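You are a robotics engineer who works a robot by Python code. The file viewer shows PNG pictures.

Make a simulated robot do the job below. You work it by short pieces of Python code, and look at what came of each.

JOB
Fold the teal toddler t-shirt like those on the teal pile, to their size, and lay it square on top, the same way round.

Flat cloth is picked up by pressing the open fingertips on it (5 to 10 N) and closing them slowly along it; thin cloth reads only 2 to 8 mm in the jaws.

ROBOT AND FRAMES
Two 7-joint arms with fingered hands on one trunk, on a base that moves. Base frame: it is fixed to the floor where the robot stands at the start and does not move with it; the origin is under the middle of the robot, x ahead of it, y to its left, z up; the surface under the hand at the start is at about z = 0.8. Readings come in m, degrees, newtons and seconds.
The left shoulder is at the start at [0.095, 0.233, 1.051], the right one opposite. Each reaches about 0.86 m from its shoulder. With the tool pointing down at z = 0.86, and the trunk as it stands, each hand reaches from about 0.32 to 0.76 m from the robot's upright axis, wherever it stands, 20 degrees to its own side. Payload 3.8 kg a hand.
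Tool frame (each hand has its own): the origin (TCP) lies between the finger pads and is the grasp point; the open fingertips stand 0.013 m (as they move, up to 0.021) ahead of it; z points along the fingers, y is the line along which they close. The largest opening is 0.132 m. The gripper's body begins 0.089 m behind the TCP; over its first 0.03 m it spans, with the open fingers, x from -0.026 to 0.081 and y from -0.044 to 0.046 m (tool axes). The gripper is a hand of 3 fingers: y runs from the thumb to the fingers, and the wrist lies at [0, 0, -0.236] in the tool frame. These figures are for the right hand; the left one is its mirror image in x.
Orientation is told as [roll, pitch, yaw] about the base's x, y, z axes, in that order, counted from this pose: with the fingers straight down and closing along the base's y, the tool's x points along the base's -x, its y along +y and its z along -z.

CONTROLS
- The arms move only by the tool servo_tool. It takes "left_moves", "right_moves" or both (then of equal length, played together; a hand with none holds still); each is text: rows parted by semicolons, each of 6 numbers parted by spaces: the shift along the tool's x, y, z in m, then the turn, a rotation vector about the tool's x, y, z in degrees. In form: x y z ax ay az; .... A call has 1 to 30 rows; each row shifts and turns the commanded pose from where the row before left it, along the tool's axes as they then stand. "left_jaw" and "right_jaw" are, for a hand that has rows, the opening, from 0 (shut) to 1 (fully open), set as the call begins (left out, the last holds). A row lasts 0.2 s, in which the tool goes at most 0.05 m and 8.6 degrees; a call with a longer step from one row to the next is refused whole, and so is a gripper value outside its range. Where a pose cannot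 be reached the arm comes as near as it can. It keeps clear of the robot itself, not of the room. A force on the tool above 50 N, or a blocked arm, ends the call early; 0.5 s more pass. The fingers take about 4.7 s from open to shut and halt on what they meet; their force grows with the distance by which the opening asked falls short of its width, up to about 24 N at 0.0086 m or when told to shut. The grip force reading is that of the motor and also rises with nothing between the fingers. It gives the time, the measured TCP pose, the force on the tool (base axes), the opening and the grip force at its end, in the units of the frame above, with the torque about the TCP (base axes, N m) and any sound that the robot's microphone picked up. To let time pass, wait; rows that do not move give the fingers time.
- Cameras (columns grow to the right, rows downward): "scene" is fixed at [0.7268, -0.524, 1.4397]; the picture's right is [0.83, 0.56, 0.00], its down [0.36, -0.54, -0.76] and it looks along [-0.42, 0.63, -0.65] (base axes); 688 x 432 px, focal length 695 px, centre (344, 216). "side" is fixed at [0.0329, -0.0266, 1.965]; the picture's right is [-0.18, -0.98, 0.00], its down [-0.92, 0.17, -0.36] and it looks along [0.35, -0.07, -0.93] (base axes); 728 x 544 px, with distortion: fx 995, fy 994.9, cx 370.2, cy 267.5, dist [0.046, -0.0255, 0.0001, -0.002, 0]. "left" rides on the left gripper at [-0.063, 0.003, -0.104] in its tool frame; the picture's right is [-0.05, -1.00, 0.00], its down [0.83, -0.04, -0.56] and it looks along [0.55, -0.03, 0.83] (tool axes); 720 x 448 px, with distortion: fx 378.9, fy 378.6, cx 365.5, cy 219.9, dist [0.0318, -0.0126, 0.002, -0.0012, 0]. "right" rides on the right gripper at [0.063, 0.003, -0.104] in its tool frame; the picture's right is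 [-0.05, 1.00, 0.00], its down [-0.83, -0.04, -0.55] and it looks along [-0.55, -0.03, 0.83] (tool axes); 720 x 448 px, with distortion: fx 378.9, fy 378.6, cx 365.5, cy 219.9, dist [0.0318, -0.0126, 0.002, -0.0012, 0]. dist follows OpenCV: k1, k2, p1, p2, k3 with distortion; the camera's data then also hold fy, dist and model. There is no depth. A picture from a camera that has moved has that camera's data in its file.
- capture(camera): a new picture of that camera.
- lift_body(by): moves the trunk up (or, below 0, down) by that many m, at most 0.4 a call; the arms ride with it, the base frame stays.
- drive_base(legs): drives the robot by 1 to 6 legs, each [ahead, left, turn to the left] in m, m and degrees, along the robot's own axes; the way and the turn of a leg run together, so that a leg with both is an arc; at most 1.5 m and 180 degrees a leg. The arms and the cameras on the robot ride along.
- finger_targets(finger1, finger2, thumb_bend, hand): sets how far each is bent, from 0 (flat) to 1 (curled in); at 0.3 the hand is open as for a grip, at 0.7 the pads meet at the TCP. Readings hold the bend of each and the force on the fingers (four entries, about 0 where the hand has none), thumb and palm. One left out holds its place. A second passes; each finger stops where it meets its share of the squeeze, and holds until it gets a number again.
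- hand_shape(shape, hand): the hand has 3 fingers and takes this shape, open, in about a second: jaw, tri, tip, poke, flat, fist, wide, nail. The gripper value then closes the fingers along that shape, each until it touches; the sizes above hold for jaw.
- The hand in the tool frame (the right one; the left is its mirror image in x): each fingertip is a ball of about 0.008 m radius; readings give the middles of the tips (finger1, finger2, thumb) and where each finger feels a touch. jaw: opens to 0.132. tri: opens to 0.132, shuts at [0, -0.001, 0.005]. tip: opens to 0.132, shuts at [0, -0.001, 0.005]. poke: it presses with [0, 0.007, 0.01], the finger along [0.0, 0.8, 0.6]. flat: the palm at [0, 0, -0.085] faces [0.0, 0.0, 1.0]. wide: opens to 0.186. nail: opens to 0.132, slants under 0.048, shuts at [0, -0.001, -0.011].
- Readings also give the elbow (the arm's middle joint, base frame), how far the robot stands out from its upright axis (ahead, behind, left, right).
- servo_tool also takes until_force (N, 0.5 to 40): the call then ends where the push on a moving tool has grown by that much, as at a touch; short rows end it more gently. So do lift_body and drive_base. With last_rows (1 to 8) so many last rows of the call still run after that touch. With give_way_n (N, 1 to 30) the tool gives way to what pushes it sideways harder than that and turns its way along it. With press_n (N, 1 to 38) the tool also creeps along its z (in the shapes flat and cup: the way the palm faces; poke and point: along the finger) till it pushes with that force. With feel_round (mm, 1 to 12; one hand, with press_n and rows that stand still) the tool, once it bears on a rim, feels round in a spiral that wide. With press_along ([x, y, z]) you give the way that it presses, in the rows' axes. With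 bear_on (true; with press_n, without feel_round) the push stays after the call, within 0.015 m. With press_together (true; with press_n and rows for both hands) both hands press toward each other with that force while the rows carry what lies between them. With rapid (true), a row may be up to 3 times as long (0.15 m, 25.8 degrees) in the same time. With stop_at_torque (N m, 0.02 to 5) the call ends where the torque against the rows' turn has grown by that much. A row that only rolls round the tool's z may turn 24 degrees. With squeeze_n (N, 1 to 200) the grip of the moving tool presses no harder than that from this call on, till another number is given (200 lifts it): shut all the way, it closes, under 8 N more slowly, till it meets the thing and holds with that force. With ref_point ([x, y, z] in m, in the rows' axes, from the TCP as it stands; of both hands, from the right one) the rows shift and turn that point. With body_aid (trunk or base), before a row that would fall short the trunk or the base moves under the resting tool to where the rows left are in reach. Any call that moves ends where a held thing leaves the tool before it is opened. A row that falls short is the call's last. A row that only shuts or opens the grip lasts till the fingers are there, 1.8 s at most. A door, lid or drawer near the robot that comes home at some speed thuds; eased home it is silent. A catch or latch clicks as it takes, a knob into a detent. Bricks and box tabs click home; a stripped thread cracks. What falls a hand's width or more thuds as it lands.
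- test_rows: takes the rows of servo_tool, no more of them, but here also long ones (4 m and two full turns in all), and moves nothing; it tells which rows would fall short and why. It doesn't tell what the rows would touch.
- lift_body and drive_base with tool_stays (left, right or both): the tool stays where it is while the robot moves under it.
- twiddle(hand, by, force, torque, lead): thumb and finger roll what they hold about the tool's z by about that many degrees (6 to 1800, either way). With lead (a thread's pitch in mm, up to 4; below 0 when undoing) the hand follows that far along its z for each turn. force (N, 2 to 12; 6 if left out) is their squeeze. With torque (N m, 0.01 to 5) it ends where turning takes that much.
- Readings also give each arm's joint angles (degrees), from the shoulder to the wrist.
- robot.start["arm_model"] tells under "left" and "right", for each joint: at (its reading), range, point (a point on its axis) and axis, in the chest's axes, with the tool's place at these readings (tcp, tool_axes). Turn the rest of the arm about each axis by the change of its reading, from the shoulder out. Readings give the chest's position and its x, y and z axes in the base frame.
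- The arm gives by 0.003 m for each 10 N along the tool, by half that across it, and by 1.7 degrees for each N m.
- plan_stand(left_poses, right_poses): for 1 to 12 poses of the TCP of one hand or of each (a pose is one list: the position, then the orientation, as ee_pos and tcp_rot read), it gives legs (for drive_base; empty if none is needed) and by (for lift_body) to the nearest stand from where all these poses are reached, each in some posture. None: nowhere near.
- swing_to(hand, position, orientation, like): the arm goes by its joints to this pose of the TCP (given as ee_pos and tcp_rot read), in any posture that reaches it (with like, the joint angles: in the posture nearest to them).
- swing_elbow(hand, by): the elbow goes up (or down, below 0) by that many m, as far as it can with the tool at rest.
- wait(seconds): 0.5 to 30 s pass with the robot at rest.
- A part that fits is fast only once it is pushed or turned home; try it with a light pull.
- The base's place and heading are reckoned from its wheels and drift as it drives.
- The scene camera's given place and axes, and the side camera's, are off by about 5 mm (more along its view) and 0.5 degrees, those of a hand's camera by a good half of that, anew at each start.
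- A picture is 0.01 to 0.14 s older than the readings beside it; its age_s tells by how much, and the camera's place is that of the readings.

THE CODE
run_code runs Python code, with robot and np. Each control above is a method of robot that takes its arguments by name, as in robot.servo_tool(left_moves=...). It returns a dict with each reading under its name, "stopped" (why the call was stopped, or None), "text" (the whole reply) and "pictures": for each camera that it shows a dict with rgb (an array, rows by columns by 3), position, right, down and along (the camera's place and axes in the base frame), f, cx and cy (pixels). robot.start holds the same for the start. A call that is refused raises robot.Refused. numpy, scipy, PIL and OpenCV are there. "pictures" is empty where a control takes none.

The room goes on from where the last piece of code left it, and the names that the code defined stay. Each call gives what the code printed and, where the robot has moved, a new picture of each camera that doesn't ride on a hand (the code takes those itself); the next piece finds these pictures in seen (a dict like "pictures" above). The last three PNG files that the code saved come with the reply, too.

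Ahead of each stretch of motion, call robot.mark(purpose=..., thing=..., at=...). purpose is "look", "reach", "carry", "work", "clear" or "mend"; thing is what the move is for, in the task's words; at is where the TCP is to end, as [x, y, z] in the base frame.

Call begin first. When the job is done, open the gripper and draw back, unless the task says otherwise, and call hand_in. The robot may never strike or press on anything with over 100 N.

Request:
begin()

```text
The code runs in /workdir/runs/start0.
t: 0.0
left_ee_pos: [0.5018, 0.1103, 0.9978]
left_tcp_rot: [0.4, -0.3, 0.3]
left_wrist_force: [0.0, 0.0, 0.0]
left_moment: [0.0, 0.0, 0.0]
left_finger_gap: 0.132
left_grip_force: 0.0
left_shape: jaw
left_bend: [0.3, 0.3, 0.3]
left_finger forces: [0.0, 0.0, 0.0, 0.0, 0.0, 0.1]
left_fingertips: [[-0.0113, 0.0743, 0.0057], [0.0123, 0.0736, 0.0054], [0.0003, -0.0758, 0.0039]]
left_joint angles: [134.9, 60.0, -74.9, 95.2, -68.8, 100.9, -22.0]
left_elbow: [0.3651, 0.3669, 1.1689]
right_ee_pos: [0.4662, -0.3341, 1.0019]
right_tcp_rot: [-0.4, -0.5, 0.0]
right_wrist_force: [0.0, 0.0, 0.0]
right_moment: [0.0, 0.0, 0.0]
right_finger_gap: 0.132
right_grip_force: 0.1
right_shape: jaw
right_bend: [0.3, 0.3, 0.3]
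right_finger forces: [0.0, 0.0, 0.1, 0.0, 0.0, 0.0]
right_fingertips: [[0.012, 0.0747, 0.0047], [-0.0121, 0.0728, 0.0048], [-0.0001, -0.0752, 0.0033]]
right_joint angles: [152.8, 94.3, -102.7, 104.7, -65.8, 98.4, 129.9]
right_elbow: [0.223, -0.5, 1.182]
trunk travel left (down, up): [-0.34, 0.141]
robot x, y, heading: [-0.0026, 0.0033, 0.1]
stands out: [0.59, 0.28, 0.43, 0.58]
chest position: [0.0485, 0.0002, 1.0396]
chest axes: [[0.8675, 0.0, -0.4974], [0.0, 1.0, 0.0], [0.4974, 0.0, 0.8675]]
at 0 s; pictures: scene, side
```

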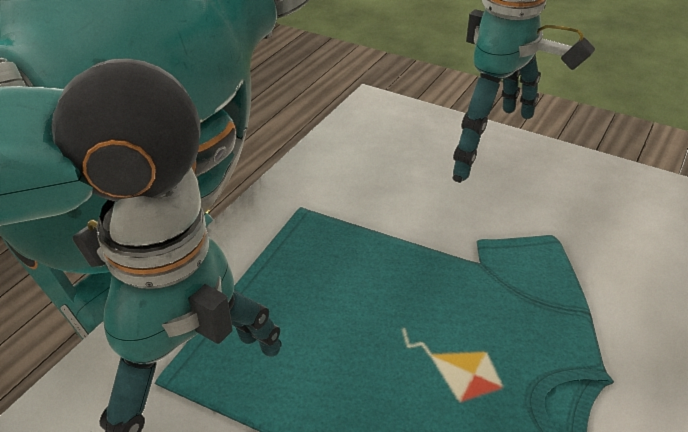

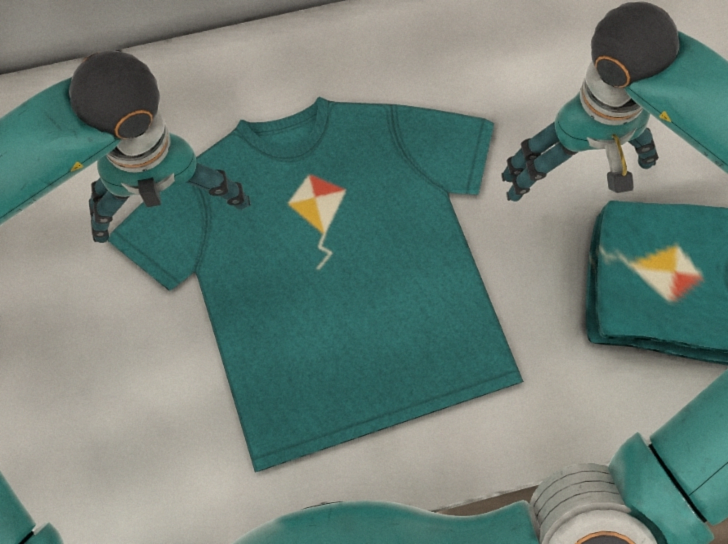

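```python
import numpy as np, cv2
from PIL import Image
print(robot.start.keys())
for k,v in robot.start['pictures'].items():
    print(k,{a:b for a,b in v.items() if a!='rgb'})
pl=robot.capture(camera='left'); pr=robot.capture(camera='right')
print(pl.keys())
for k,p in (('left',pl),('right',pr)):
    q=p['pictures'][k]
    print({a:b for a,b in q.items() if a!='rgb'})
    Image.fromarray(q['rgb']).save(f'{k}0.png')
print(robot.start['arm_model'])
```

```text
dict_keys(['stopped', 'text', 't', 'left_ee_pos', 'left_tcp_rot', 'left_wrist_force', 'left_moment', 'left_finger_gap', 'left_grip_force', 'left_shape', 'left_bend', 'left_finger forces', 'left_fingertips', 'left_joint angles', 'left_elbow', 'right_ee_pos', 'right_tcp_rot', 'right_wrist_force', 'right_moment', 'right_finger_gap', 'right_grip_force', 'right_shape', 'right_bend', 'right_finger forces', 'right_fingertips', 'right_joint angles', 'right_elbow', 'trunk travel left (down, up)', 'robot x, y, heading', 'stands out', 'chest position', 'chest axes', 'pictures', 'arm_model'])
scene {'position': array([ 0.7268, -0.524 ,  1.4397]), 'right': array([0.8295, 0.5584, 0.    ]), 'down': array([ 0.3625, -0.5384, -0.7607]), 'along': array([-0.4248,  0.631 , -0.6491]), 'f': 695.4, 'cx': 344.0, 'cy': 216.0, 'age_s': 0.05}
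right {'position': array([ 0.4031, -0.3299,  1.1057]), 'right': array([ 0.0525,  0.9987, -0.0064]), 'down': array([ 0.8263, -0.0398,  0.5619]), 'along': array([ 0.5609, -0.0348, -0.8272]), 'f': 378.9, 'cx': 365.5, 'cy': 219.9, 'fy': 378.6, 'dist': array([ 0.0318, -0.0126,  0.002 , -0.0012,  0.    ]), 'model': 'radial', 'age_s': 0.024}
left {'position': array([0.5648, 0.1137, 1.1022]), 'right': array([ 0.0572, -0.9983, -0.007 ]), 'down': array([-0.8328, -0.0516,  0.5511]), 'along': array([-0.5506, -0.0257, -0.8344]), 'f': 378.9, 'cx': 365.5, 'cy': 219.9, 'fy': 378.6, 'dist': array([ 0.0318, -0.0126,  0.002 , -0.0012,  0.    ]), 'model': 'radial', 'age_s': 0.028}
side {'position': array([ 0.0329, -0.0266,  1.965 ]), 'right': array([-0.1839, -0.9829,  0.    ]), 'down': array([-0.9181,  0.1718, -0.3571]), 'along': array([ 0.351 , -0.0657, -0.9341]), 'f': 995.0, 'cx': 370.2, 'cy': 267.5, 'fy': 994.9, 'dist': array([ 0.046 , -0.0255,  0.0001, -0.002 ,  0.    ]), 'model': 'radial', 'age_s': 0.031}
dict_keys(['stopped', 'text', 'taken', 'pictures'])
{'position': array([0.5648, 0.1137, 1.1022]), 'right': array([ 0.0572, -0.9983, -0.007 ]), 'down': array([-0.8328, -0.0516,  0.5511]), 'along': array([-0.5506, -0.0257, -0.8344]), 'f': 378.9, 'cx': 365.5, 'cy': 219.9, 'fy': 378.6, 'dist': array([ 0.0318, -0.0126,  0.002 , -0.0012,  0.    ]), 'model': 'radial', 'age_s': 0.028}
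{'position': array([ 0.4031, -0.3299,  1.1057]), 'right': array([ 0.0525,  0.9987, -0.0064]), 'down': array([ 0.8263, -0.0398,  0.5619]), 'along': array([ 0.5609, -0.0348, -0.8272]), 'f': 378.9, 'cx': 365.5, 'cy': 219.9, 'fy': 378.6, 'dist': array([ 0.0318, -0.0126,  0.002 , -0.0012,  0.    ]), 'model': 'radial', 'age_s': 0.024}
{'left': {'at': [134.88, 59.97, -74.89, 95.18, -68.76, 100.85, -22.04], 'range': [[-66.0, 170.0], [-23.0, 147.0], [-147.0, 147.0], [2.0, 144.0], [-164.0, 164.0], [-115.0, 115.0], [-172.0, 172.0]], 'point': [[0.02, 0.1739, 0.0], [0.0345, 0.2326, 0.0332], [0.0847, 0.2806, 0.1005], [0.2104, 0.3668, 0.2696], [0.2486, 0.2925, 0.324], [0.2957, 0.1084, 0.3937], [0.3233, 0.1089, 0.3461]], 'axis': [[0.0, -0.9553, -0.2955], [-0.7057, -0.2094, 0.6769], [-0.52, -0.4959, -0.6955], [0.8067, -0.0175, -0.5907], [-0.2327, 0.9094, -0.3447], [0.7986, 0.3809, 0.466], [-0.5013, -0.0074, 0.8652]], 'slides': [False, False, False, False, False, False, False], 'tcp': [0.4142, 0.1102, 0.1892], 'tool_axes': [[-0.8652, -0.0061, -0.5014], [-0.0089, 1.0, 0.0033], [0.5013, 0.0074, -0.8652]]}, 'right': {'at': [152.84, 94.28, -102.7, 104.71, -65.76, 98.42, 129.93], 'range': [[-66.0, 170.0], [-23.0, 147.0], [-147.0, 147.0], [2.0, 144.0], [-164.0, 164.0], [-115.0, 115.0], [-172.0, 172.0]], 'point': [[0.02, -0.1739, 0.0], [0.0293, -0.2315, 0.0368], [0.0392, -0.3159, 0.0831], [0.0808, -0.5001, 0.2101], [0.144, -0.4613, 0.2768], [0.262, -0.3326, 0.379], [0.2897, -0.3329, 0.3315]], 'axis': [[0.0, -0.9553, 0.2955], [0.8897, -0.1349, -0.4361], [0.102, -0.8724, 0.478], [-0.7702, 0.2348, 0.593], [0.5831, 0.6361, 0.5053], [-0.5519, 0.7666, -0.3281], [0.5043, -0.0065, -0.8635]], 'slides': [False, False, False, False, False, False, False], 'tcp': [0.3812, -0.3341, 0.1749], 'tool_axes': [[-0.8635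, -0.0003, -0.5043], [0.003, 1.0, -0.0058], [0.5043, -0.0065, -0.8635]]}}
at 0 s; pictures: left0.png, right0.png
```

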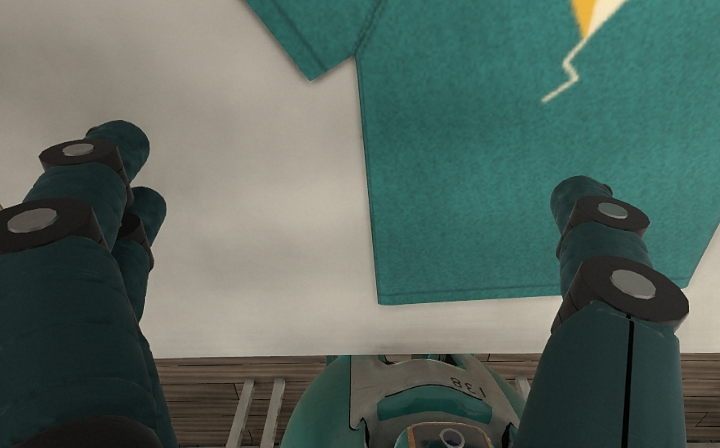

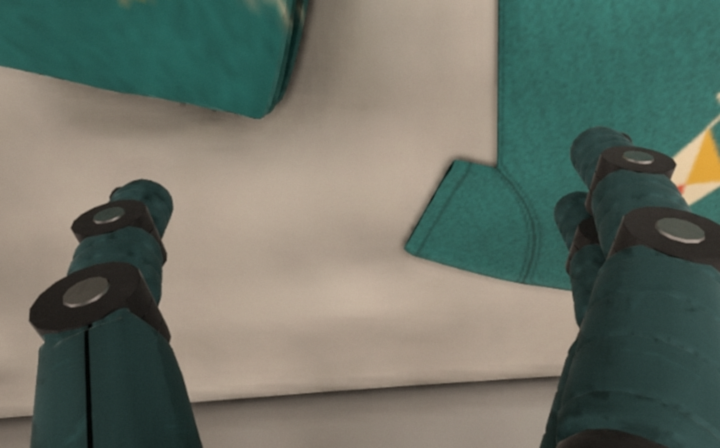

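```python
from scipy.spatial.transform import Rotation as Rot
def Kof(p):
    return np.array([[p['f'],0,p['cx']],[0,p.get('fy',p['f']),p['cy']],[0,0,1.]]), np.array(p.get('dist',np.zeros(5)),float)
def Rof(p):
    R=np.array([p['right'],p['down'],p['along']],float)
    U,S,V=np.linalg.svd(R); return U@V
def ray(p,u,v):
    K,d=Kof(p)
    n=cv2.undistortPoints(np.array([[[u,v]]],float),K,d)[0,0]
    r=Rof(p).T@np.array([n[0],n[1],1.]); return r/np.linalg.norm(r)
def px2w(p,u,v,z=0.8):
    r=ray(p,u,v); o=np.array(p['position'],float)
    return o+r*(z-o[2])/r[2]
def w2px(p,P):
    P=np.atleast_2d(np.array(P,float)); K,d=Kof(p)
    c=(P-np.array(p['position']))@Rof(p).T
    x=c[:,0]/c[:,2]; y=c[:,1]/c[:,2]; r2=x*x+y*y
    k1,k2,p1,p2,k3=d
    rad=1+k1*r2+k2*r2**2+k3*r2**3
    xd=x*rad+2*p1*x*y+p2*(r2+2*x*x); yd=y*rad+p1*(r2+2*y*y)+2*p2*x*y
    u=K[0,0]*xd+K[0,2]; v=K[1,1]*yd+K[1,2]
    bad=(c[:,2]<=0.01)|(r2>2.0)
    u[bad]=-1e4; v[bad]=-1e4
    return np.stack([u,v],1)
def tri(obs):
    A=np.zeros((3,3)); b=np.zeros(3)
    for p,u,v in obs:
        r=ray(p,u,v); M=np.eye(3)-np.outer(r,r); A+=M; b+=M@np.array(p['position'])
    X=np.linalg.solve(A,b)
    return X,[np.round(np.linalg.norm(np.cross(X-np.array(p['position']),ray(p,u,v))),4) for p,u,v in obs]
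def ortho(p,z=0.8,xr=(0.15,0.85),yr=(-0.7,0.35),s=1000,grid=0.05,fn=None):
    H=int(round((xr[1]-xr[0])*s)); W=int(round((yr[1]-yr[0])*s))
    X=xr[1]-(np.arange(H)+.5)/s; Y=yr[1]-(np.arange(W)+.5)/s
    XX,YY=np.meshgrid(X,Y,indexing='ij')
    uv=w2px(p,np.stack([XX.ravel(),YY.ravel(),np.full(XX.size,z)],1)).astype(np.float32)
    im=cv2.remap(p['rgb'],uv[:,0].reshape(H,W),uv[:,1].reshape(H,W),cv2.INTER_CUBIC)
    if grid:
        ov=im.copy()
        for x in np.arange(np.ceil(xr[0]/grid)*grid,xr[1],grid):
            r=int((xr[1]-x)*s); cv2.line(ov,(0,r),(W,r),(255,255,255),1); cv2.putText(im,f'{x:.2f}',(2,r-2),0,0.4,(255,255,0),1);cv2.putText(ov,f'{x:.2f}',(2,r-2),0,0.4,(255,255,0),1)
        for y in np.arange(np.ceil(yr[0]/grid)*grid,yr[1],grid):
            c=int((yr[1]-y)*s); cv2.line(ov,(c,0),(c,H),(255,255,255),1); cv2.putText(im,f'{y:.2f}',(c+2,12),0,0.4,(255,255,0),1);cv2.putText(ov,f'{y:.2f}',(c+2,12),0,0.4,(255,255,0),1)
        im=cv2.addWeighted(im,0.75,ov,0.25,0)
    if fn: Image.fromarray(im).save(fn)
    return im
def crop(p,box,k=3,fn='crop.png',gain=1.0):
    x0,y0,x1,y1=box
    im=cv2.resize(p['rgb'][y0:y1,x0:x1],None,fx=k,fy=k,interpolation=cv2.INTER_CUBIC)
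    im=np.clip(im.astype(float)*gain,0,255).astype(np.uint8)
    if fn: Image.fromarray(im).save(fn)
    return im
P0=robot.start['pictures']
ortho(P0['side'],fn='o_side.png')
ortho(P0['right'],fn='o_right.png')
crop(P0['side'],(560,170,728,390),5,'pile.png',1.6)
for n,(u,v) in dict(hemL=(255,472),hemR=(523,381),pitR=(449,193),slRb=(479,196),slRt=(495,122),nkR=(320,97),nkL=(243,120),slLb=(168,291),slLt=(108,240),pitL=(196,273)).items():
    print(n,np.round(px2w(P0['side'],u,v),4))
print(tri([(P0['side'],255,472),(P0['scene'],301,207),(P0['left'],379,304)]))
print(tri([(P0['side'],523,381),(P0['scene'],156,384)]))
print(tri([(P0['side'],168,291),(P0['scene'],477,239),(P0['left'],311,81)]))
print(tri([(P0['side'],495,122),(P0['right'],405,249)]))
print(tri([(P0['side'],611,202),(P0['right'],262,117)]))
```

```text
hemL [0.2458 0.0693 0.8   ]
hemR [ 0.2936 -0.262   0.8   ]
pitR [ 0.5531 -0.2274  0.8   ]
slRb [ 0.5419 -0.2645  0.8   ]
slRt [ 0.6433 -0.3093  0.8   ]
nkR [ 0.7233 -0.0875  0.8   ]
nkL [0.7075 0.0186 0.8   ]
slLb [0.4861 0.1434 0.8   ]
slLt [0.568  0.2096 0.8   ]
pitL [0.5034 0.1065 0.8   ]
(array([0.24705494, 0.07714347, 0.79733176]), [np.float64(0.0077), np.float64(0.004), np.float64(0.006)])
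(array([ 0.29501006, -0.258801  ,  0.80217274]), [np.float64(0.0033), np.float64(0.0033)])
(array([0.48840304, 0.1490796 , 0.80474508]), [np.float64(0.0073), np.float64(0.0034), np.float64(0.005)])
(array([ 0.63473663, -0.30539466,  0.81676347]), [np.float64(0.0002), np.float64(0.0002)])
(array([ 0.49583718, -0.41921494,  0.81990275]), [np.float64(0.0033), np.float64(0.0033)])
at 0 s; pictures: o_side.png, o_right.png, pile.png
```

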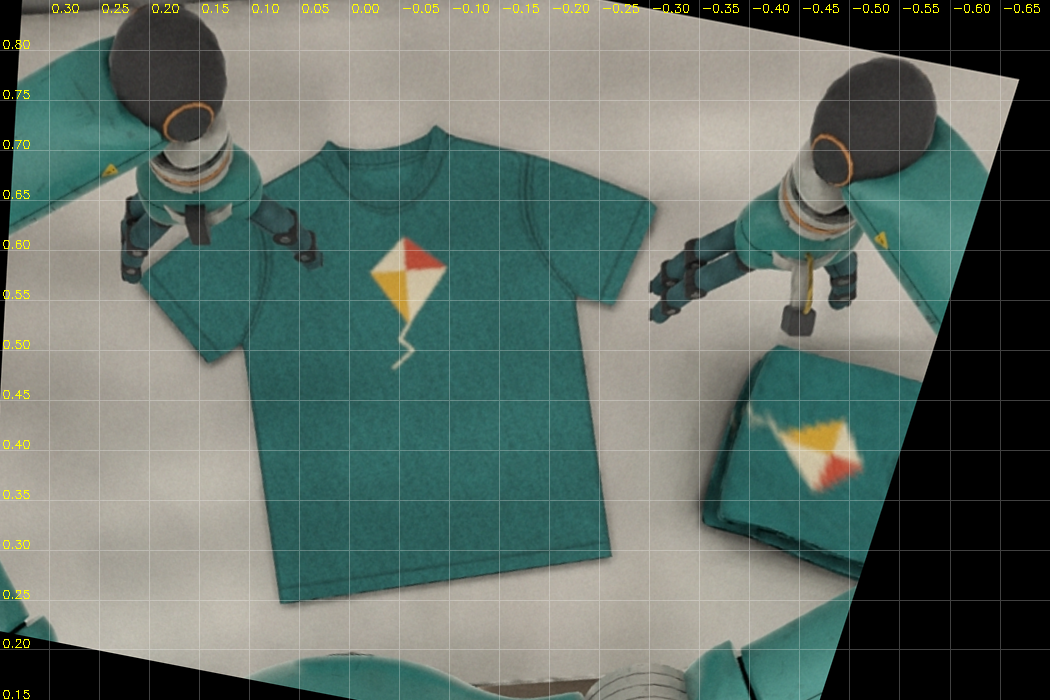

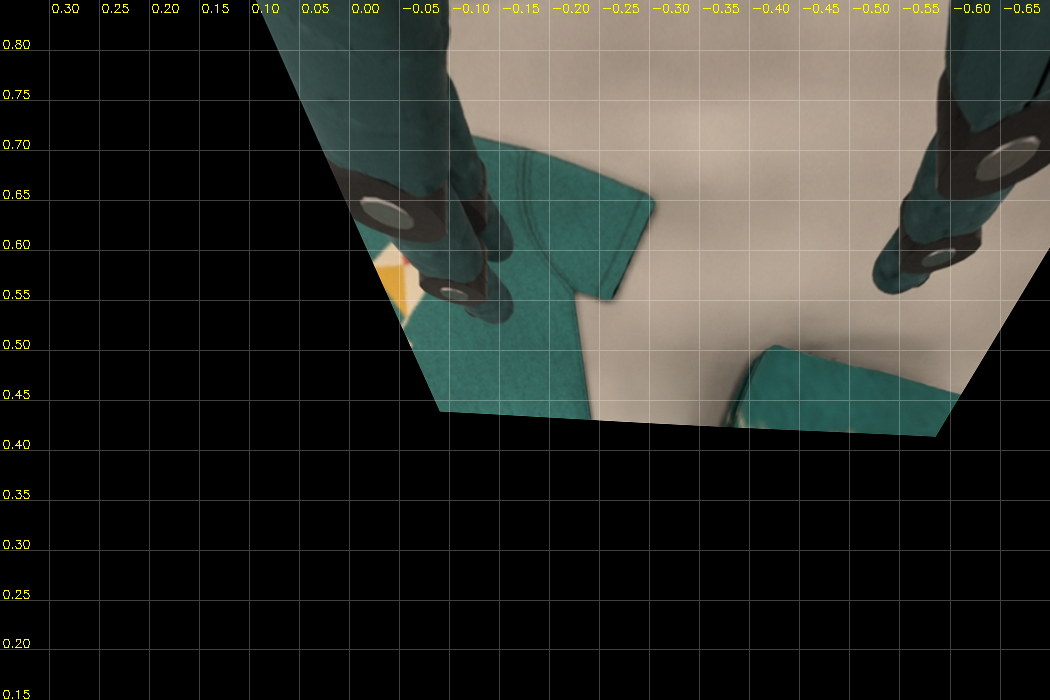

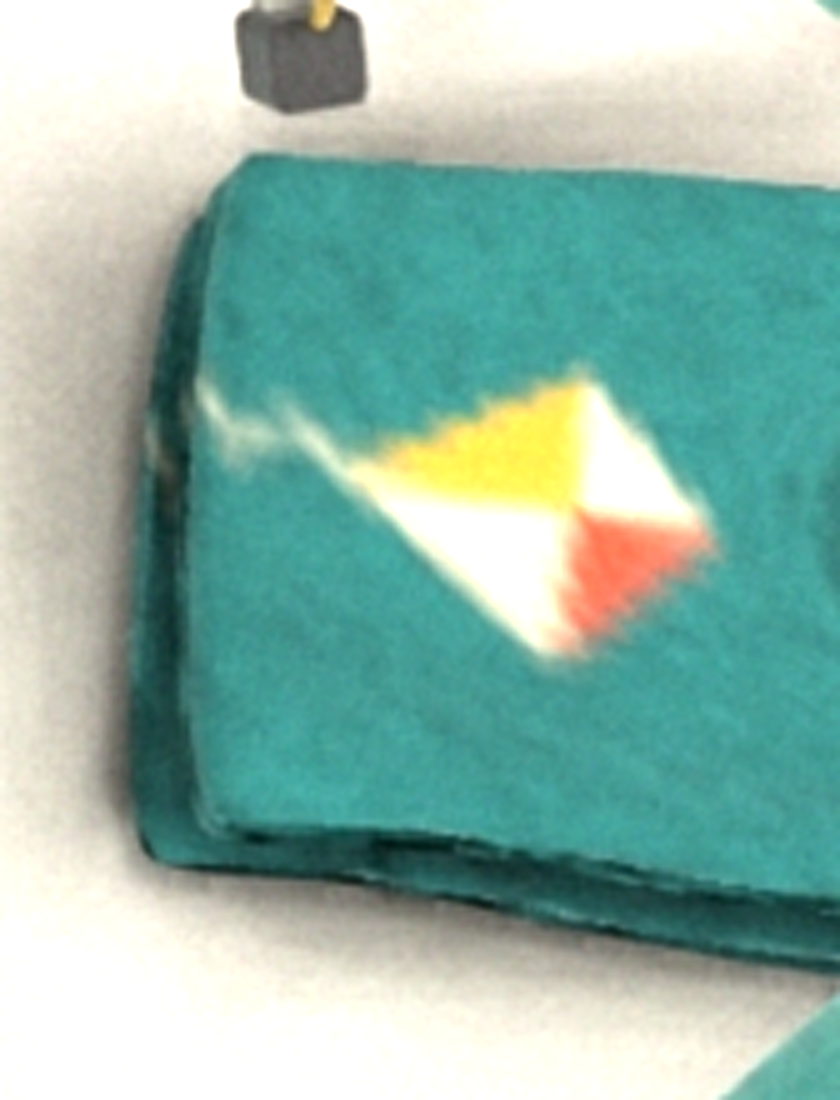

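```python
R0=np.diag([-1.,1,-1])
def rpy2R(r): return Rot.from_euler('xyz',r,degrees=True).as_matrix()@R0
def R2rpy(R): return Rot.from_matrix(R@R0).as_euler('xyz',degrees=True)
S=robot.start
print(rpy2R(S['right_tcp_rot'])@np.array([0.063,0.003,-0.104])+S['right_ee_pos'])
for n,(u,v) in dict(corner=(362,84),left=(688,178),near=(0,410)).items(): print(n,np.round(px2w(P0['scene'],u,v),3))
for n,(u,v) in dict(a=(160,357),b=(540,353)).items(): print(n,np.round(px2w(P0['left'],u,v),3))
for n,(u,v) in dict(a=(245,381),b=(279,379),c=(235,447),d=(523,381)).items(): print(n,np.round(px2w(P0['left'],u,v,0.0),3),np.round(px2w(P0['left'],u,v,0.3),3))
ortho(P0['scene'],fn='o_scene.png',yr=(-0.5,0.55))
ortho(P0['left'],fn='o_left.png',yr=(-0.5,0.55))
crop(P0['left'],(180,330,560,448),3,'base.png',2.2)
print(robot.plan_stand(left_poses=[[0.713,-0.12,0.81,0,0,8]],right_poses=[[0.298,-0.18,0.81,0,0,8]]))
print(robot.plan_stand(left_poses=[[0.688,0.058,0.81,0,0,8]],right_poses=[[0.272,-0.002,0.81,0,0,8]]))
```

```text
[ 0.40229504 -0.33037402  1.10532279]
corner [0.128 0.424 0.8  ]
left [0.691 0.462 0.8  ]
near [ 0.182 -0.372  0.8  ]
a [0.146 0.347 0.8  ]
b [ 0.184 -0.12   0.8  ]
a [-1.122  0.603  0.   ] [-0.663  0.47   0.3  ]
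b [-1.097  0.44   0.   ] [-0.645  0.351  0.3  ]
c [-1.743  0.727  0.   ] [-1.115  0.56   0.3  ]
d [-1.032 -0.721  0.   ] [-0.597 -0.494  0.3  ]
{'stopped': None, 'text': 'legs: [[0.0, 0.0, -60.0]]\nby: 0.0', 'legs': [[0.0, 0.0, -60.0]], 'by': 0.0, 'pictures': {}}
{'stopped': None, 'text': 'legs: [[0.0, 0.0, -30.0]]\nby: 0.0', 'legs': [[0.0, 0.0, -30.0]], 'by': 0.0, 'pictures': {}}
at 0 s; pictures: scene, side, o_scene.png, o_left.png, base.png
```

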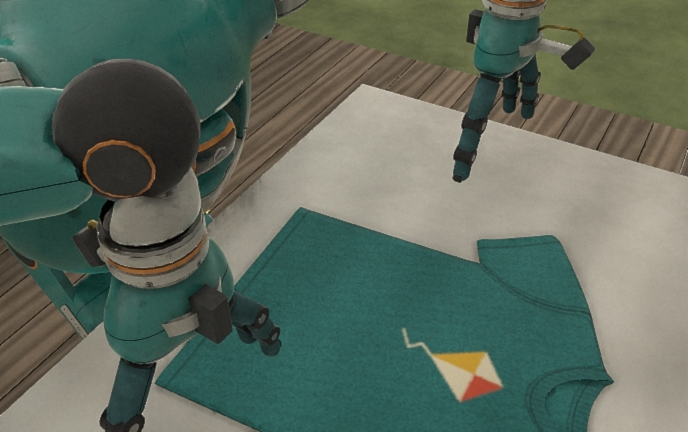

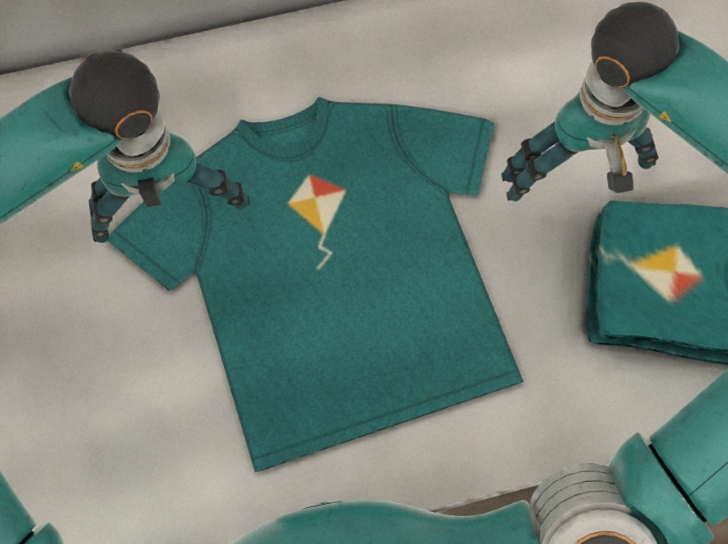

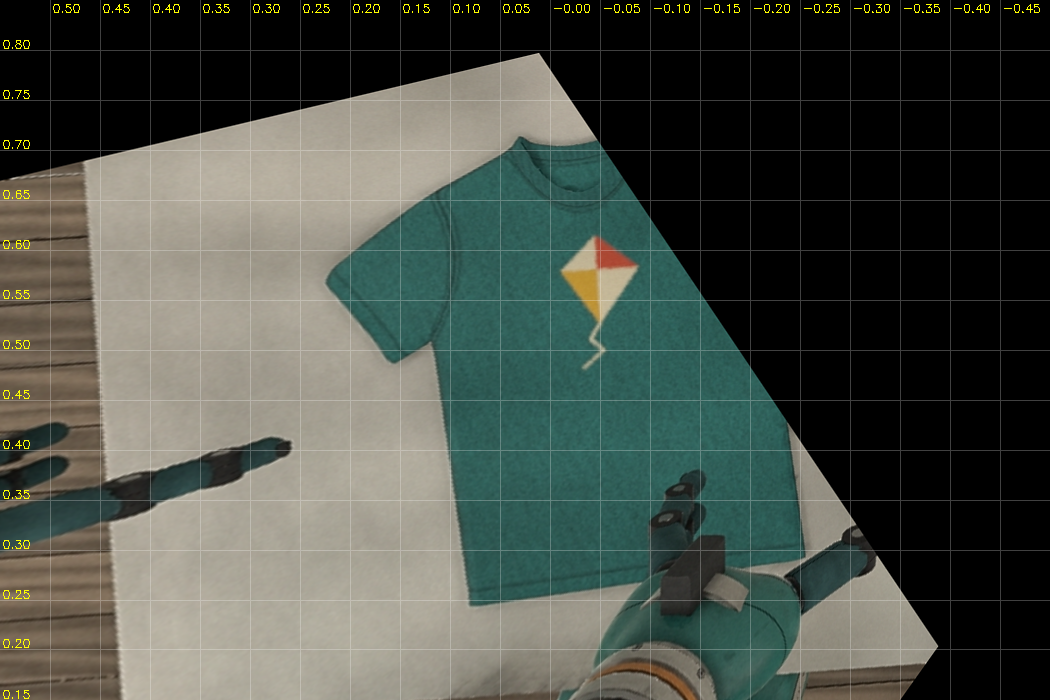

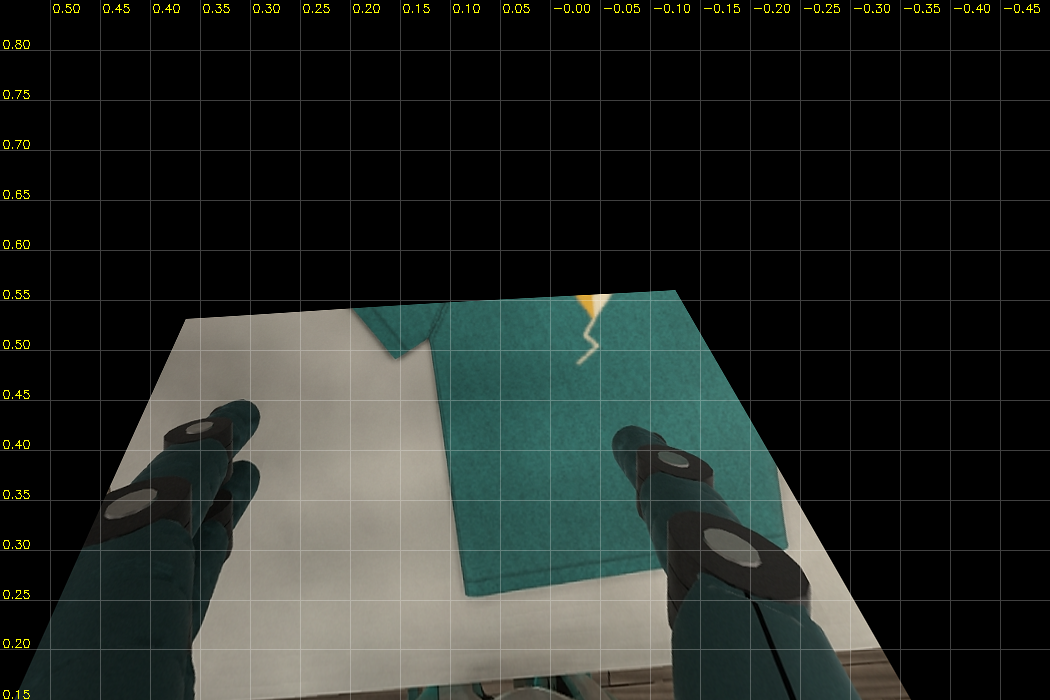

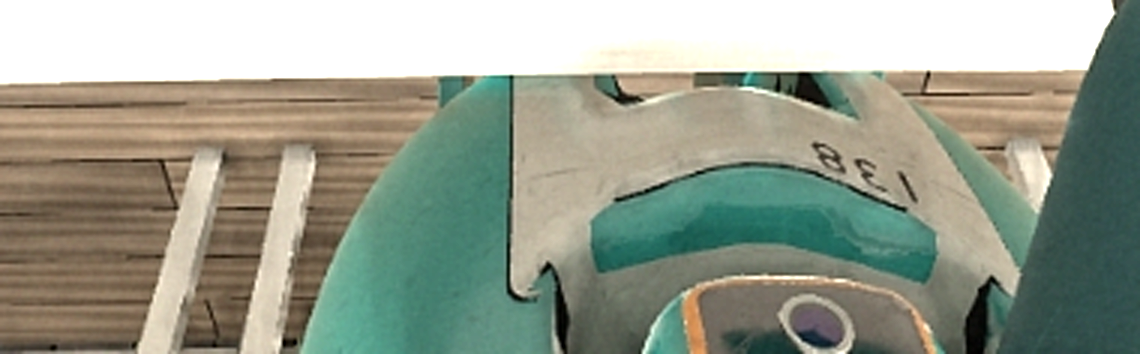

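```python
def avg(cam,n=6):
    ps=[robot.capture(camera=cam)['pictures'][cam] for _ in range(n)]
    q=dict(ps[-1]); q['rgb']=np.mean([p['rgb'].astype(float) for p in ps],0).round().astype(np.uint8); return q
A={c:avg(c) for c in ('scene','side','left','right')}
crop(A['scene'],(460,220,640,432),5,'c1.png',1.6)
a=crop(A['left'],(280,30,400,110),6,None,1.6); b=crop(A['left'],(350,250,470,330),6,None,1.6)
Image.fromarray(np.vstack([a,b])).save('c2.png')
a=crop(A['right'],(200,0,340,140),5,None,1.8); b=crop(A['side'],(220,70,360,210),5,None,1.6)
Image.fromarray(np.hstack([a,b])).save('c3.png')
```

```text
at 0 s; pictures: c1.png, c2.png, c3.png
```

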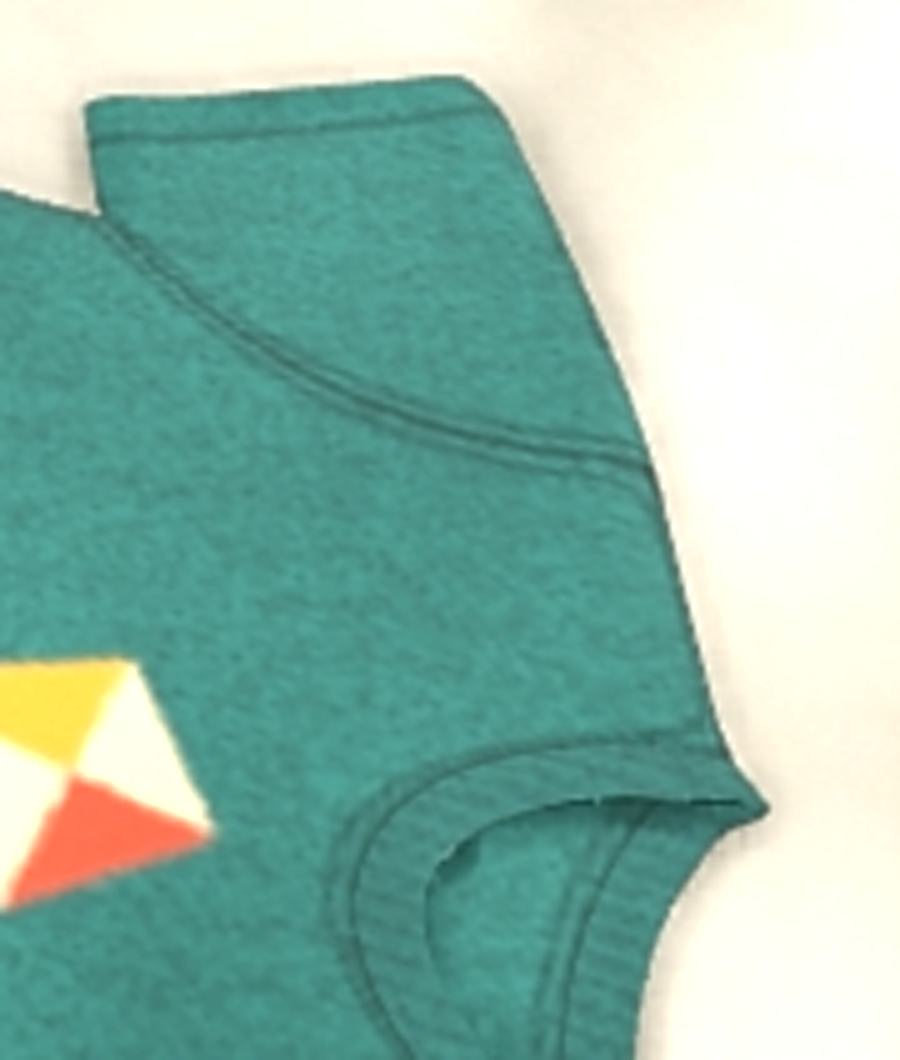

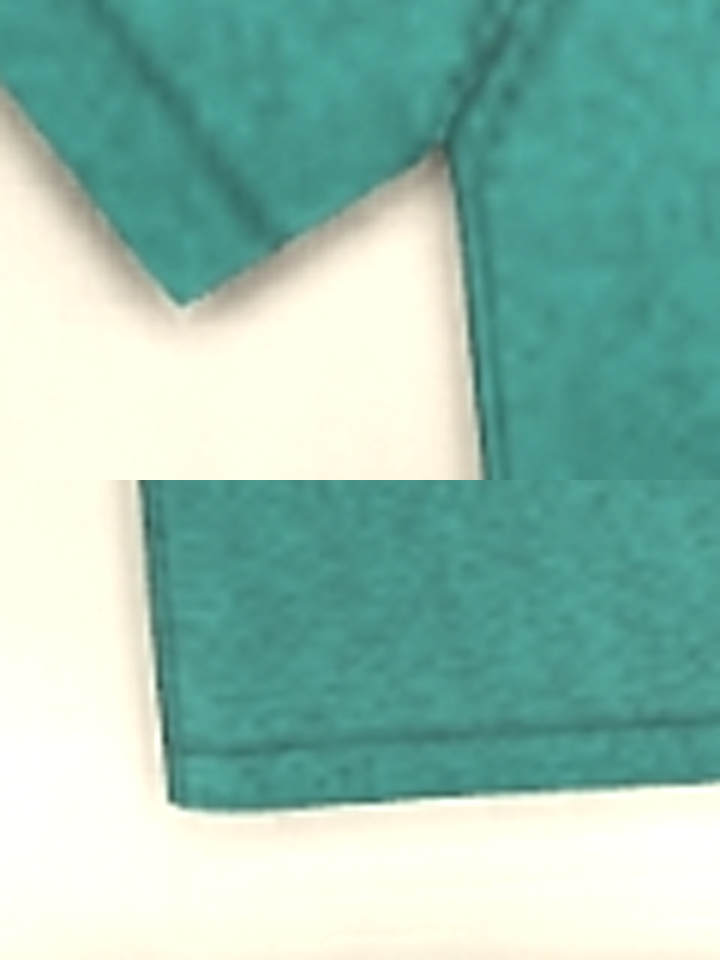

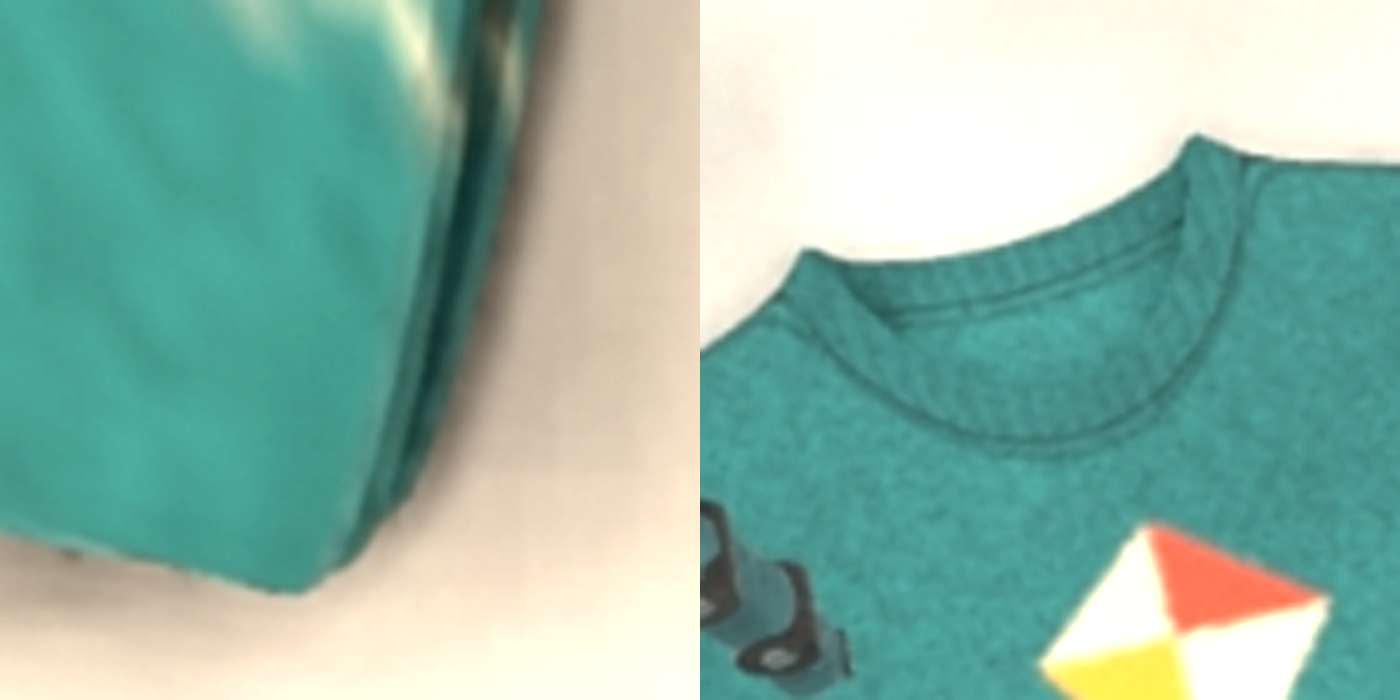

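```python
cur=dict(robot.start)
def pose(h,r=None):
    r=r or cur
    return np.array(r[h+'_ee_pos'],float), rpy2R(r[h+'_tcp_rot'])
def Rz(a): return Rot.from_euler('z',a,degrees=True).as_matrix()
def ori(yaw,tilt=0,tdir=0):
    # fingers lean by tilt degrees so that they point toward azimuth tdir
    ax=np.array([np.sin(np.radians(tdir)),-np.cos(np.radians(tdir)),0])
    return Rot.from_rotvec(ax*np.radians(tilt)).as_matrix()@Rz(yaw)@R0
def rows_of(p,R,seq):
    out=[]
    for q,Q in seq:
        d=R.T@(np.array(q)-p); w=Rot.from_matrix(R.T@Q).as_rotvec(degrees=True)
        out.append(' '.join(f'{x:.5f}' for x in d)+' '+' '.join(f'{x:.3f}' for x in w)); p,R=np.array(q,float),Q
    return '; '.join(out)
def test(L=None,Rr=None,B=None):
    b0=cur['robot x, y, heading']; kw={}
    for h,seq in (('left',L),('right',Rr)):
        if seq is None: continue
        if B is not None:
            M=Rz(b0[2]-B[2])
            seq=[(M@(np.array(q)-[B[0],B[1],0])+[b0[0],b0[1],0],M@Q) for q,Q in seq]
        kw[h+'_moves']=rows_of(*pose(h),seq)
    return robot.test_rows(**kw)
print(ori(0,20,0)[:,2])
for B in [(0,0,0),(-0.02,-0.15,-15),(0,0,-25),(-0.02,-0.08,-25)]:
  for t in (0,12):
    r=test([((0.70,-0.12,0.9),ori(8,t,8)),((0.70,-0.12,0.813),ori(8,t,8))],[((0.305,-0.175,0.9),ori(8,t,188)),((0.305,-0.175,0.813),ori(8,t,188))],B)
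    print(B,t,r['text'])
print(r)
```

```text
[ 0.34202014  0.         -0.93969262]
(0, 0, 0) 0 left hand would fall short: row 1, 2 (row 1: the arm is stretched; short by 0.094 m and 2.0 degrees; no clear posture reaches the last pose from here; it does with the base 0.2 m ahead and 0.0 to the left; with body_aid the robot looks for a place from which the rows are in reach)
right hand would fall short: row 1, 2 (row 1: joint 1, 4 at its end (1 is at the shoulder); short by 0.023 m and 1.0 degrees; another posture of the arm reaches the last pose; with body_aid the robot looks for a place from which the rows are in reach)
left fingertips at the last pose, as now bent (base frame): [[0.699, -0.04, 0.808], [0.675, -0.044, 0.808], [0.708, -0.19, 0.809]]
right fingertips at the last pose, as now bent (base frame): [[0.28, -0.1, 0.808], [0.304, -0.096, 0.808], [0.313, -0.245, 0.809]]
(0, 0, 0) 12 left hand would fall short: row 1, 2 (row 1: the arm is stretched; short by 0.054 m and 2.0 degrees; no clear posture reaches the last pose from here; it does with the base 0.1 m ahead and 0.0 to the left; it does with the tool turned by [-18.0, -24.0, -4.0] degrees about the base axes; with body_aid the robot looks for a place from which the rows are in reach)
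left fingertips at the last pose, as now bent (base frame): [[0.7, -0.04, 0.811], [0.677, -0.044, 0.806], [0.709, -0.19, 0.809]]
right fingertips at the last pose, as now bent (base frame): [[0.279, -0.1, 0.811], [0.303, -0.096, 0.806], [0.312, -0.246, 0.809]]
(-0.02, -0.15, -15) 0 every row is in reach
left fingertips at the last pose, as now bent (base frame): [[0.667, 0.293, 0.808], [0.644, 0.283, 0.808], [0.714, 0.151, 0.809]]
right fingertips at the last pose, as now bent (base frame): [[0.277, 0.127, 0.808], [0.299, 0.137, 0.808], [0.347, -0.005, 0.809]]
(-0.02, -0.15, -15) 12 every row is in reach
left fingertips at the last pose, as now bent (base frame): [[0.667, 0.293, 0.811], [0.646, 0.284, 0.806], [0.715, 0.151, 0.809]]
right fingertips at the last pose, as now bent (base frame): [[0.277, 0.127, 0.811], [0.298, 0.136, 0.806], [0.346, -0.005, 0.809]]
(0, 0, -25) 0 every row is in reach
left fingertips at the last pose, as now bent (base frame): [[0.652, 0.26, 0.808], [0.632, 0.247, 0.808], [0.723, 0.129, 0.809]]
right fingertips at the last pose, as now bent (base frame): [[0.297, 0.03, 0.808], [0.317, 0.043, 0.808], [0.389, -0.089, 0.809]]
(0, 0, -25) 12 every row is in reach
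left fingertips at the last pose, as now bent (base frame): [[0.652, 0.261, 0.811], [0.633, 0.248, 0.806], [0.724, 0.129, 0.809]]
right fingertips at the last pose, as now bent (base frame): [[0.296, 0.029, 0.811], [0.316, 0.042, 0.806], [0.388, -0.089, 0.809]]
(-0.02, -0.08, -25) 0 every row is in reach
left fingertips at the last pose, as now bent (base frame): [[0.636, 0.341, 0.808], [0.616, 0.328, 0.808], [0.707, 0.21, 0.809]]
right fingertips at the last pose, as now bent (base frame): [[0.281, 0.111, 0.808], [0.301, 0.124, 0.808], [0.373, -0.008, 0.809]]
(-0.02, -0.08, -25) 12 every row is in reach
left fingertips at the last pose, as now bent (base frame): [[0.636, 0.341, 0.811], [0.617, 0.329, 0.806], [0.708, 0.21, 0.809]]
right fingertips at the last pose, as now bent (base frame): [[0.281, 0.11, 0.811], [0.3, 0.123, 0.806], [0.372, -0.008, 0.809]]
{'stopped': None, 'text': 'every row is in reach\nleft fingertips at the last pose, as now bent (base frame): [[0.636, 0.341, 0.811], [0.617, 0.329, 0.806], [0.708, 0.21, 0.809]]\nright fingertips at the last pose, as now bent (base frame): [[0.281, 0.11, 0.811], [0.3, 0.123, 0.806], [0.372, -0.008, 0.809]]', 'every row is in reach': '', 'left fingertips at the last pose, as now bent (base frame)': [[0.636, 0.341, 0.811], [0.617, 0.329, 0.806], [0.708, 0.21, 0.809]], 'right fingertips at the last pose, as now bent (base frame)': [[0.281, 0.11, 0.811], [0.3, 0.123, 0.806], [0.372, -0.008, 0.809]], 'pictures': {}}
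at 0 s; pictures: scene, side
```

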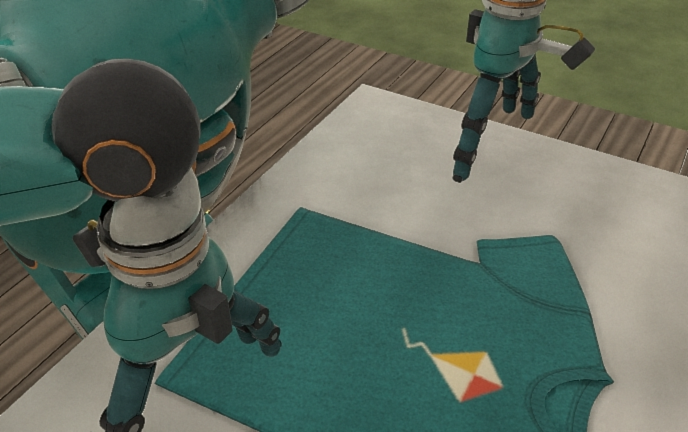

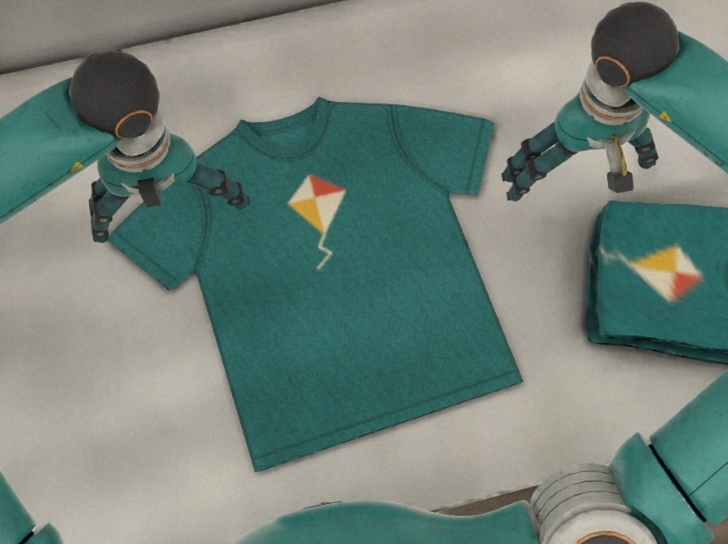

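```python
def short(r): return ' | '.join(l[:230] for l in r['text'].split('\n') if 'fingertips' not in l)
def dirv(a): return np.array([np.cos(np.radians(a)),np.sin(np.radians(a)),0])
def W(C,a,u,b,z): 
    p=np.array([C[0],C[1],0])+u*dirv(a)+b*dirv(a-90); p[2]=z; return p
for B,C,a in [((0,0,-25),(0.47,-0.07),80),((0,-0.05,-20),(0.47,-0.07),80),((-0.02,-0.15,-15),(0.47,-0.07),80),((0,0.05,-30),(0.47,-0.07),80)]:
    f=a-90
    print('B',B)
    L=[((0.70,-0.12,0.813),ori(8)),((0.68,-0.03,1.0),ori(25,20,10)),(W(C,a,0.19,0.27,1.16),ori(a,45,f)),(W(C,a,0.19,0.09,1.0),ori(a,45,f)),(W(C,a,0.19,-0.09,0.83),ori(a,35,f))]
    Rr=[((0.305,-0.175,0.813),ori(8)),((0.42,-0.2,1.0),ori(25,10,0)),(W(C,a,-0.21,0.27,1.16),ori(a,45,f)),(W(C,a,-0.21,0.09,1.0),ori(a,45,f)),(W(C,a,-0.21,-0.09,0.83),ori(a,35,f))]
    print(' op1',short(test(L,Rr,B)))
    L=[(W(C,a,0.11,0.255,0.813),ori(a)),(W(C,a,0.11,0.09,0.96),ori(a,15,f)),(W(C,a,0.11,-0.075,0.83),ori(a,30,f))]
    Rr=[(W(C,a,-0.21,0.16,0.813),ori(a)),(W(C,a,-0.21,0.09,0.87),ori(a,15,f)),(W(C,a,-0.21,0.02,0.83),ori(a,30,f))]
    print(' op2',short(test(L,Rr,B)))
    for t in (0,12):
        L=[(W(C,a,-0.21,0.065,0.813),ori(f,t,f+180)),(W(C,a,0,0.065,1.0),ori(f,t,f+180)),(W(C,a,0.2,0.065,0.83),ori(f,t,f+180))]
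        Rr=[(W(C,a,-0.21,-0.065,0.813),ori(f,t,f)),(W(C,a,0,-0.065,1.0),ori(f,t,f)),(W(C,a,0.2,-0.065,0.83),ori(f,t,f))]
        print(' op3',t,short(test(L,Rr,B)))
```

```text
B (0, 0, -25)
 op1 left hand would fall short: row 5 (row 5: joint 2, 4 at its end (1 is at the shoulder); short by 0.197 m and 8.0 degrees; the last pose is in reach with the trunk moved by -0.25 m; with body_aid the robot looks for a place from wh | right hand would fall short: row 5 (row 5: joint 1, 4 at its end (1 is at the shoulder); short by 0.034 m and 1.0 degrees; the last pose is in reach with the trunk moved by 0.05 m; with body_aid the robot looks for a place from wh
 op2 left hand would fall short: row 3 (row 3: joint 4 at its end (1 is at the shoulder); short by 0.099 m and 7.0 degrees; the last pose is in reach with the trunk moved by -0.25 m; with body_aid the robot looks for a place from which
 op3 0 every row is in reach
 op3 12 every row is in reach
B (0, -0.05, -20)
 op1 left hand would fall short: row 5 (row 5: joint 2, 4 at its end (1 is at the shoulder); short by 0.183 m and 7.0 degrees; the last pose is in reach with the trunk moved by -0.25 m; with body_aid the robot looks for a place from wh | right hand would fall short: row 5 (row 5: joint 1, 4 at its end (1 is at the shoulder); short by 0.062 m and 2.0 degrees; the last pose is in reach with the trunk moved by 0.1 m; with body_aid the robot looks for a place from whi
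 op2 left hand would fall short: row 3 (row 3: joint 4 at its end (1 is at the shoulder); short by 0.099 m and 7.0 degrees; the last pose is in reach with the trunk moved by 0.1 m; with body_aid the robot looks for a place from which t
 op3 0 every row is in reach
 op3 12 right hand would fall short: row 2, 3 (row 2: joint 6, 7 at its end (1 is at the shoulder); short by 0.266 m and 0.0 degrees; the last pose is in reach with the trunk moved by 0.05 m; with body_aid the robot looks for a place from
B (-0.02, -0.15, -15)
 op1 left hand would fall short: row 5 (row 5: joint 4 at its end (1 is at the shoulder); short by 0.133 m and 5.0 degrees; the last pose is in reach with the trunk moved by 0.1 m; with body_aid the robot looks for a place from which t
 op2 left hand would fall short: row 3 (row 3: joint 4 at its end (1 is at the shoulder); short by 0.078 m and 6.0 degrees; the last pose is in reach with the trunk moved by 0.1 m; with body_aid the robot looks for a place from which t
 op3 0 right hand would fall short: row 3 (row 3: joint 2 at its end (1 is at the shoulder); short by 0.109 m and 0.0 degrees; no clear posture reaches the last pose from here; it does with the base 0.0 m ahead and 0.2 to the left; it do
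 op3 12 right hand would fall short: row 1, 2, 3 (row 1: joint 1, 7 at its end (1 is at the shoulder); short by 0.073 m and 3.0 degrees; no clear posture reaches the last pose from here; it does with the base 0.0 m ahead and 0.1 to the le
B (0, 0.05, -30)
 op1 left hand would fall short: row 5 (row 5: joint 4 at its end (1 is at the shoulder); short by 0.22 m and 9.0 degrees; the last pose is in reach with the trunk moved by -0.25 m; with body_aid the robot looks for a place from which  | right hand would fall short: row 3 (row 3: the arm is stretched; short by 0.026 m and 5.0 degrees; another posture of the arm reaches the last pose; with body_aid the robot looks for a place from which the rows are in reach)
 op2 left hand would fall short: row 3 (row 3: joint 4 at its end (1 is at the shoulder); short by 0.094 m and 7.0 degrees; the last pose is in reach with the trunk moved by -0.2 m; with body_aid the robot looks for a place from which  | right hand would fall short: row 1 (row 1: the arm is stretched; short by 0.013 m and 3.0 degrees; another posture of the arm reaches the last pose; with body_aid the robot looks for a place from which the rows are in reach)
 op3 0 every row is in reach
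 op3 12 every row is in reach
at 0 s; pictures: scene, side
```

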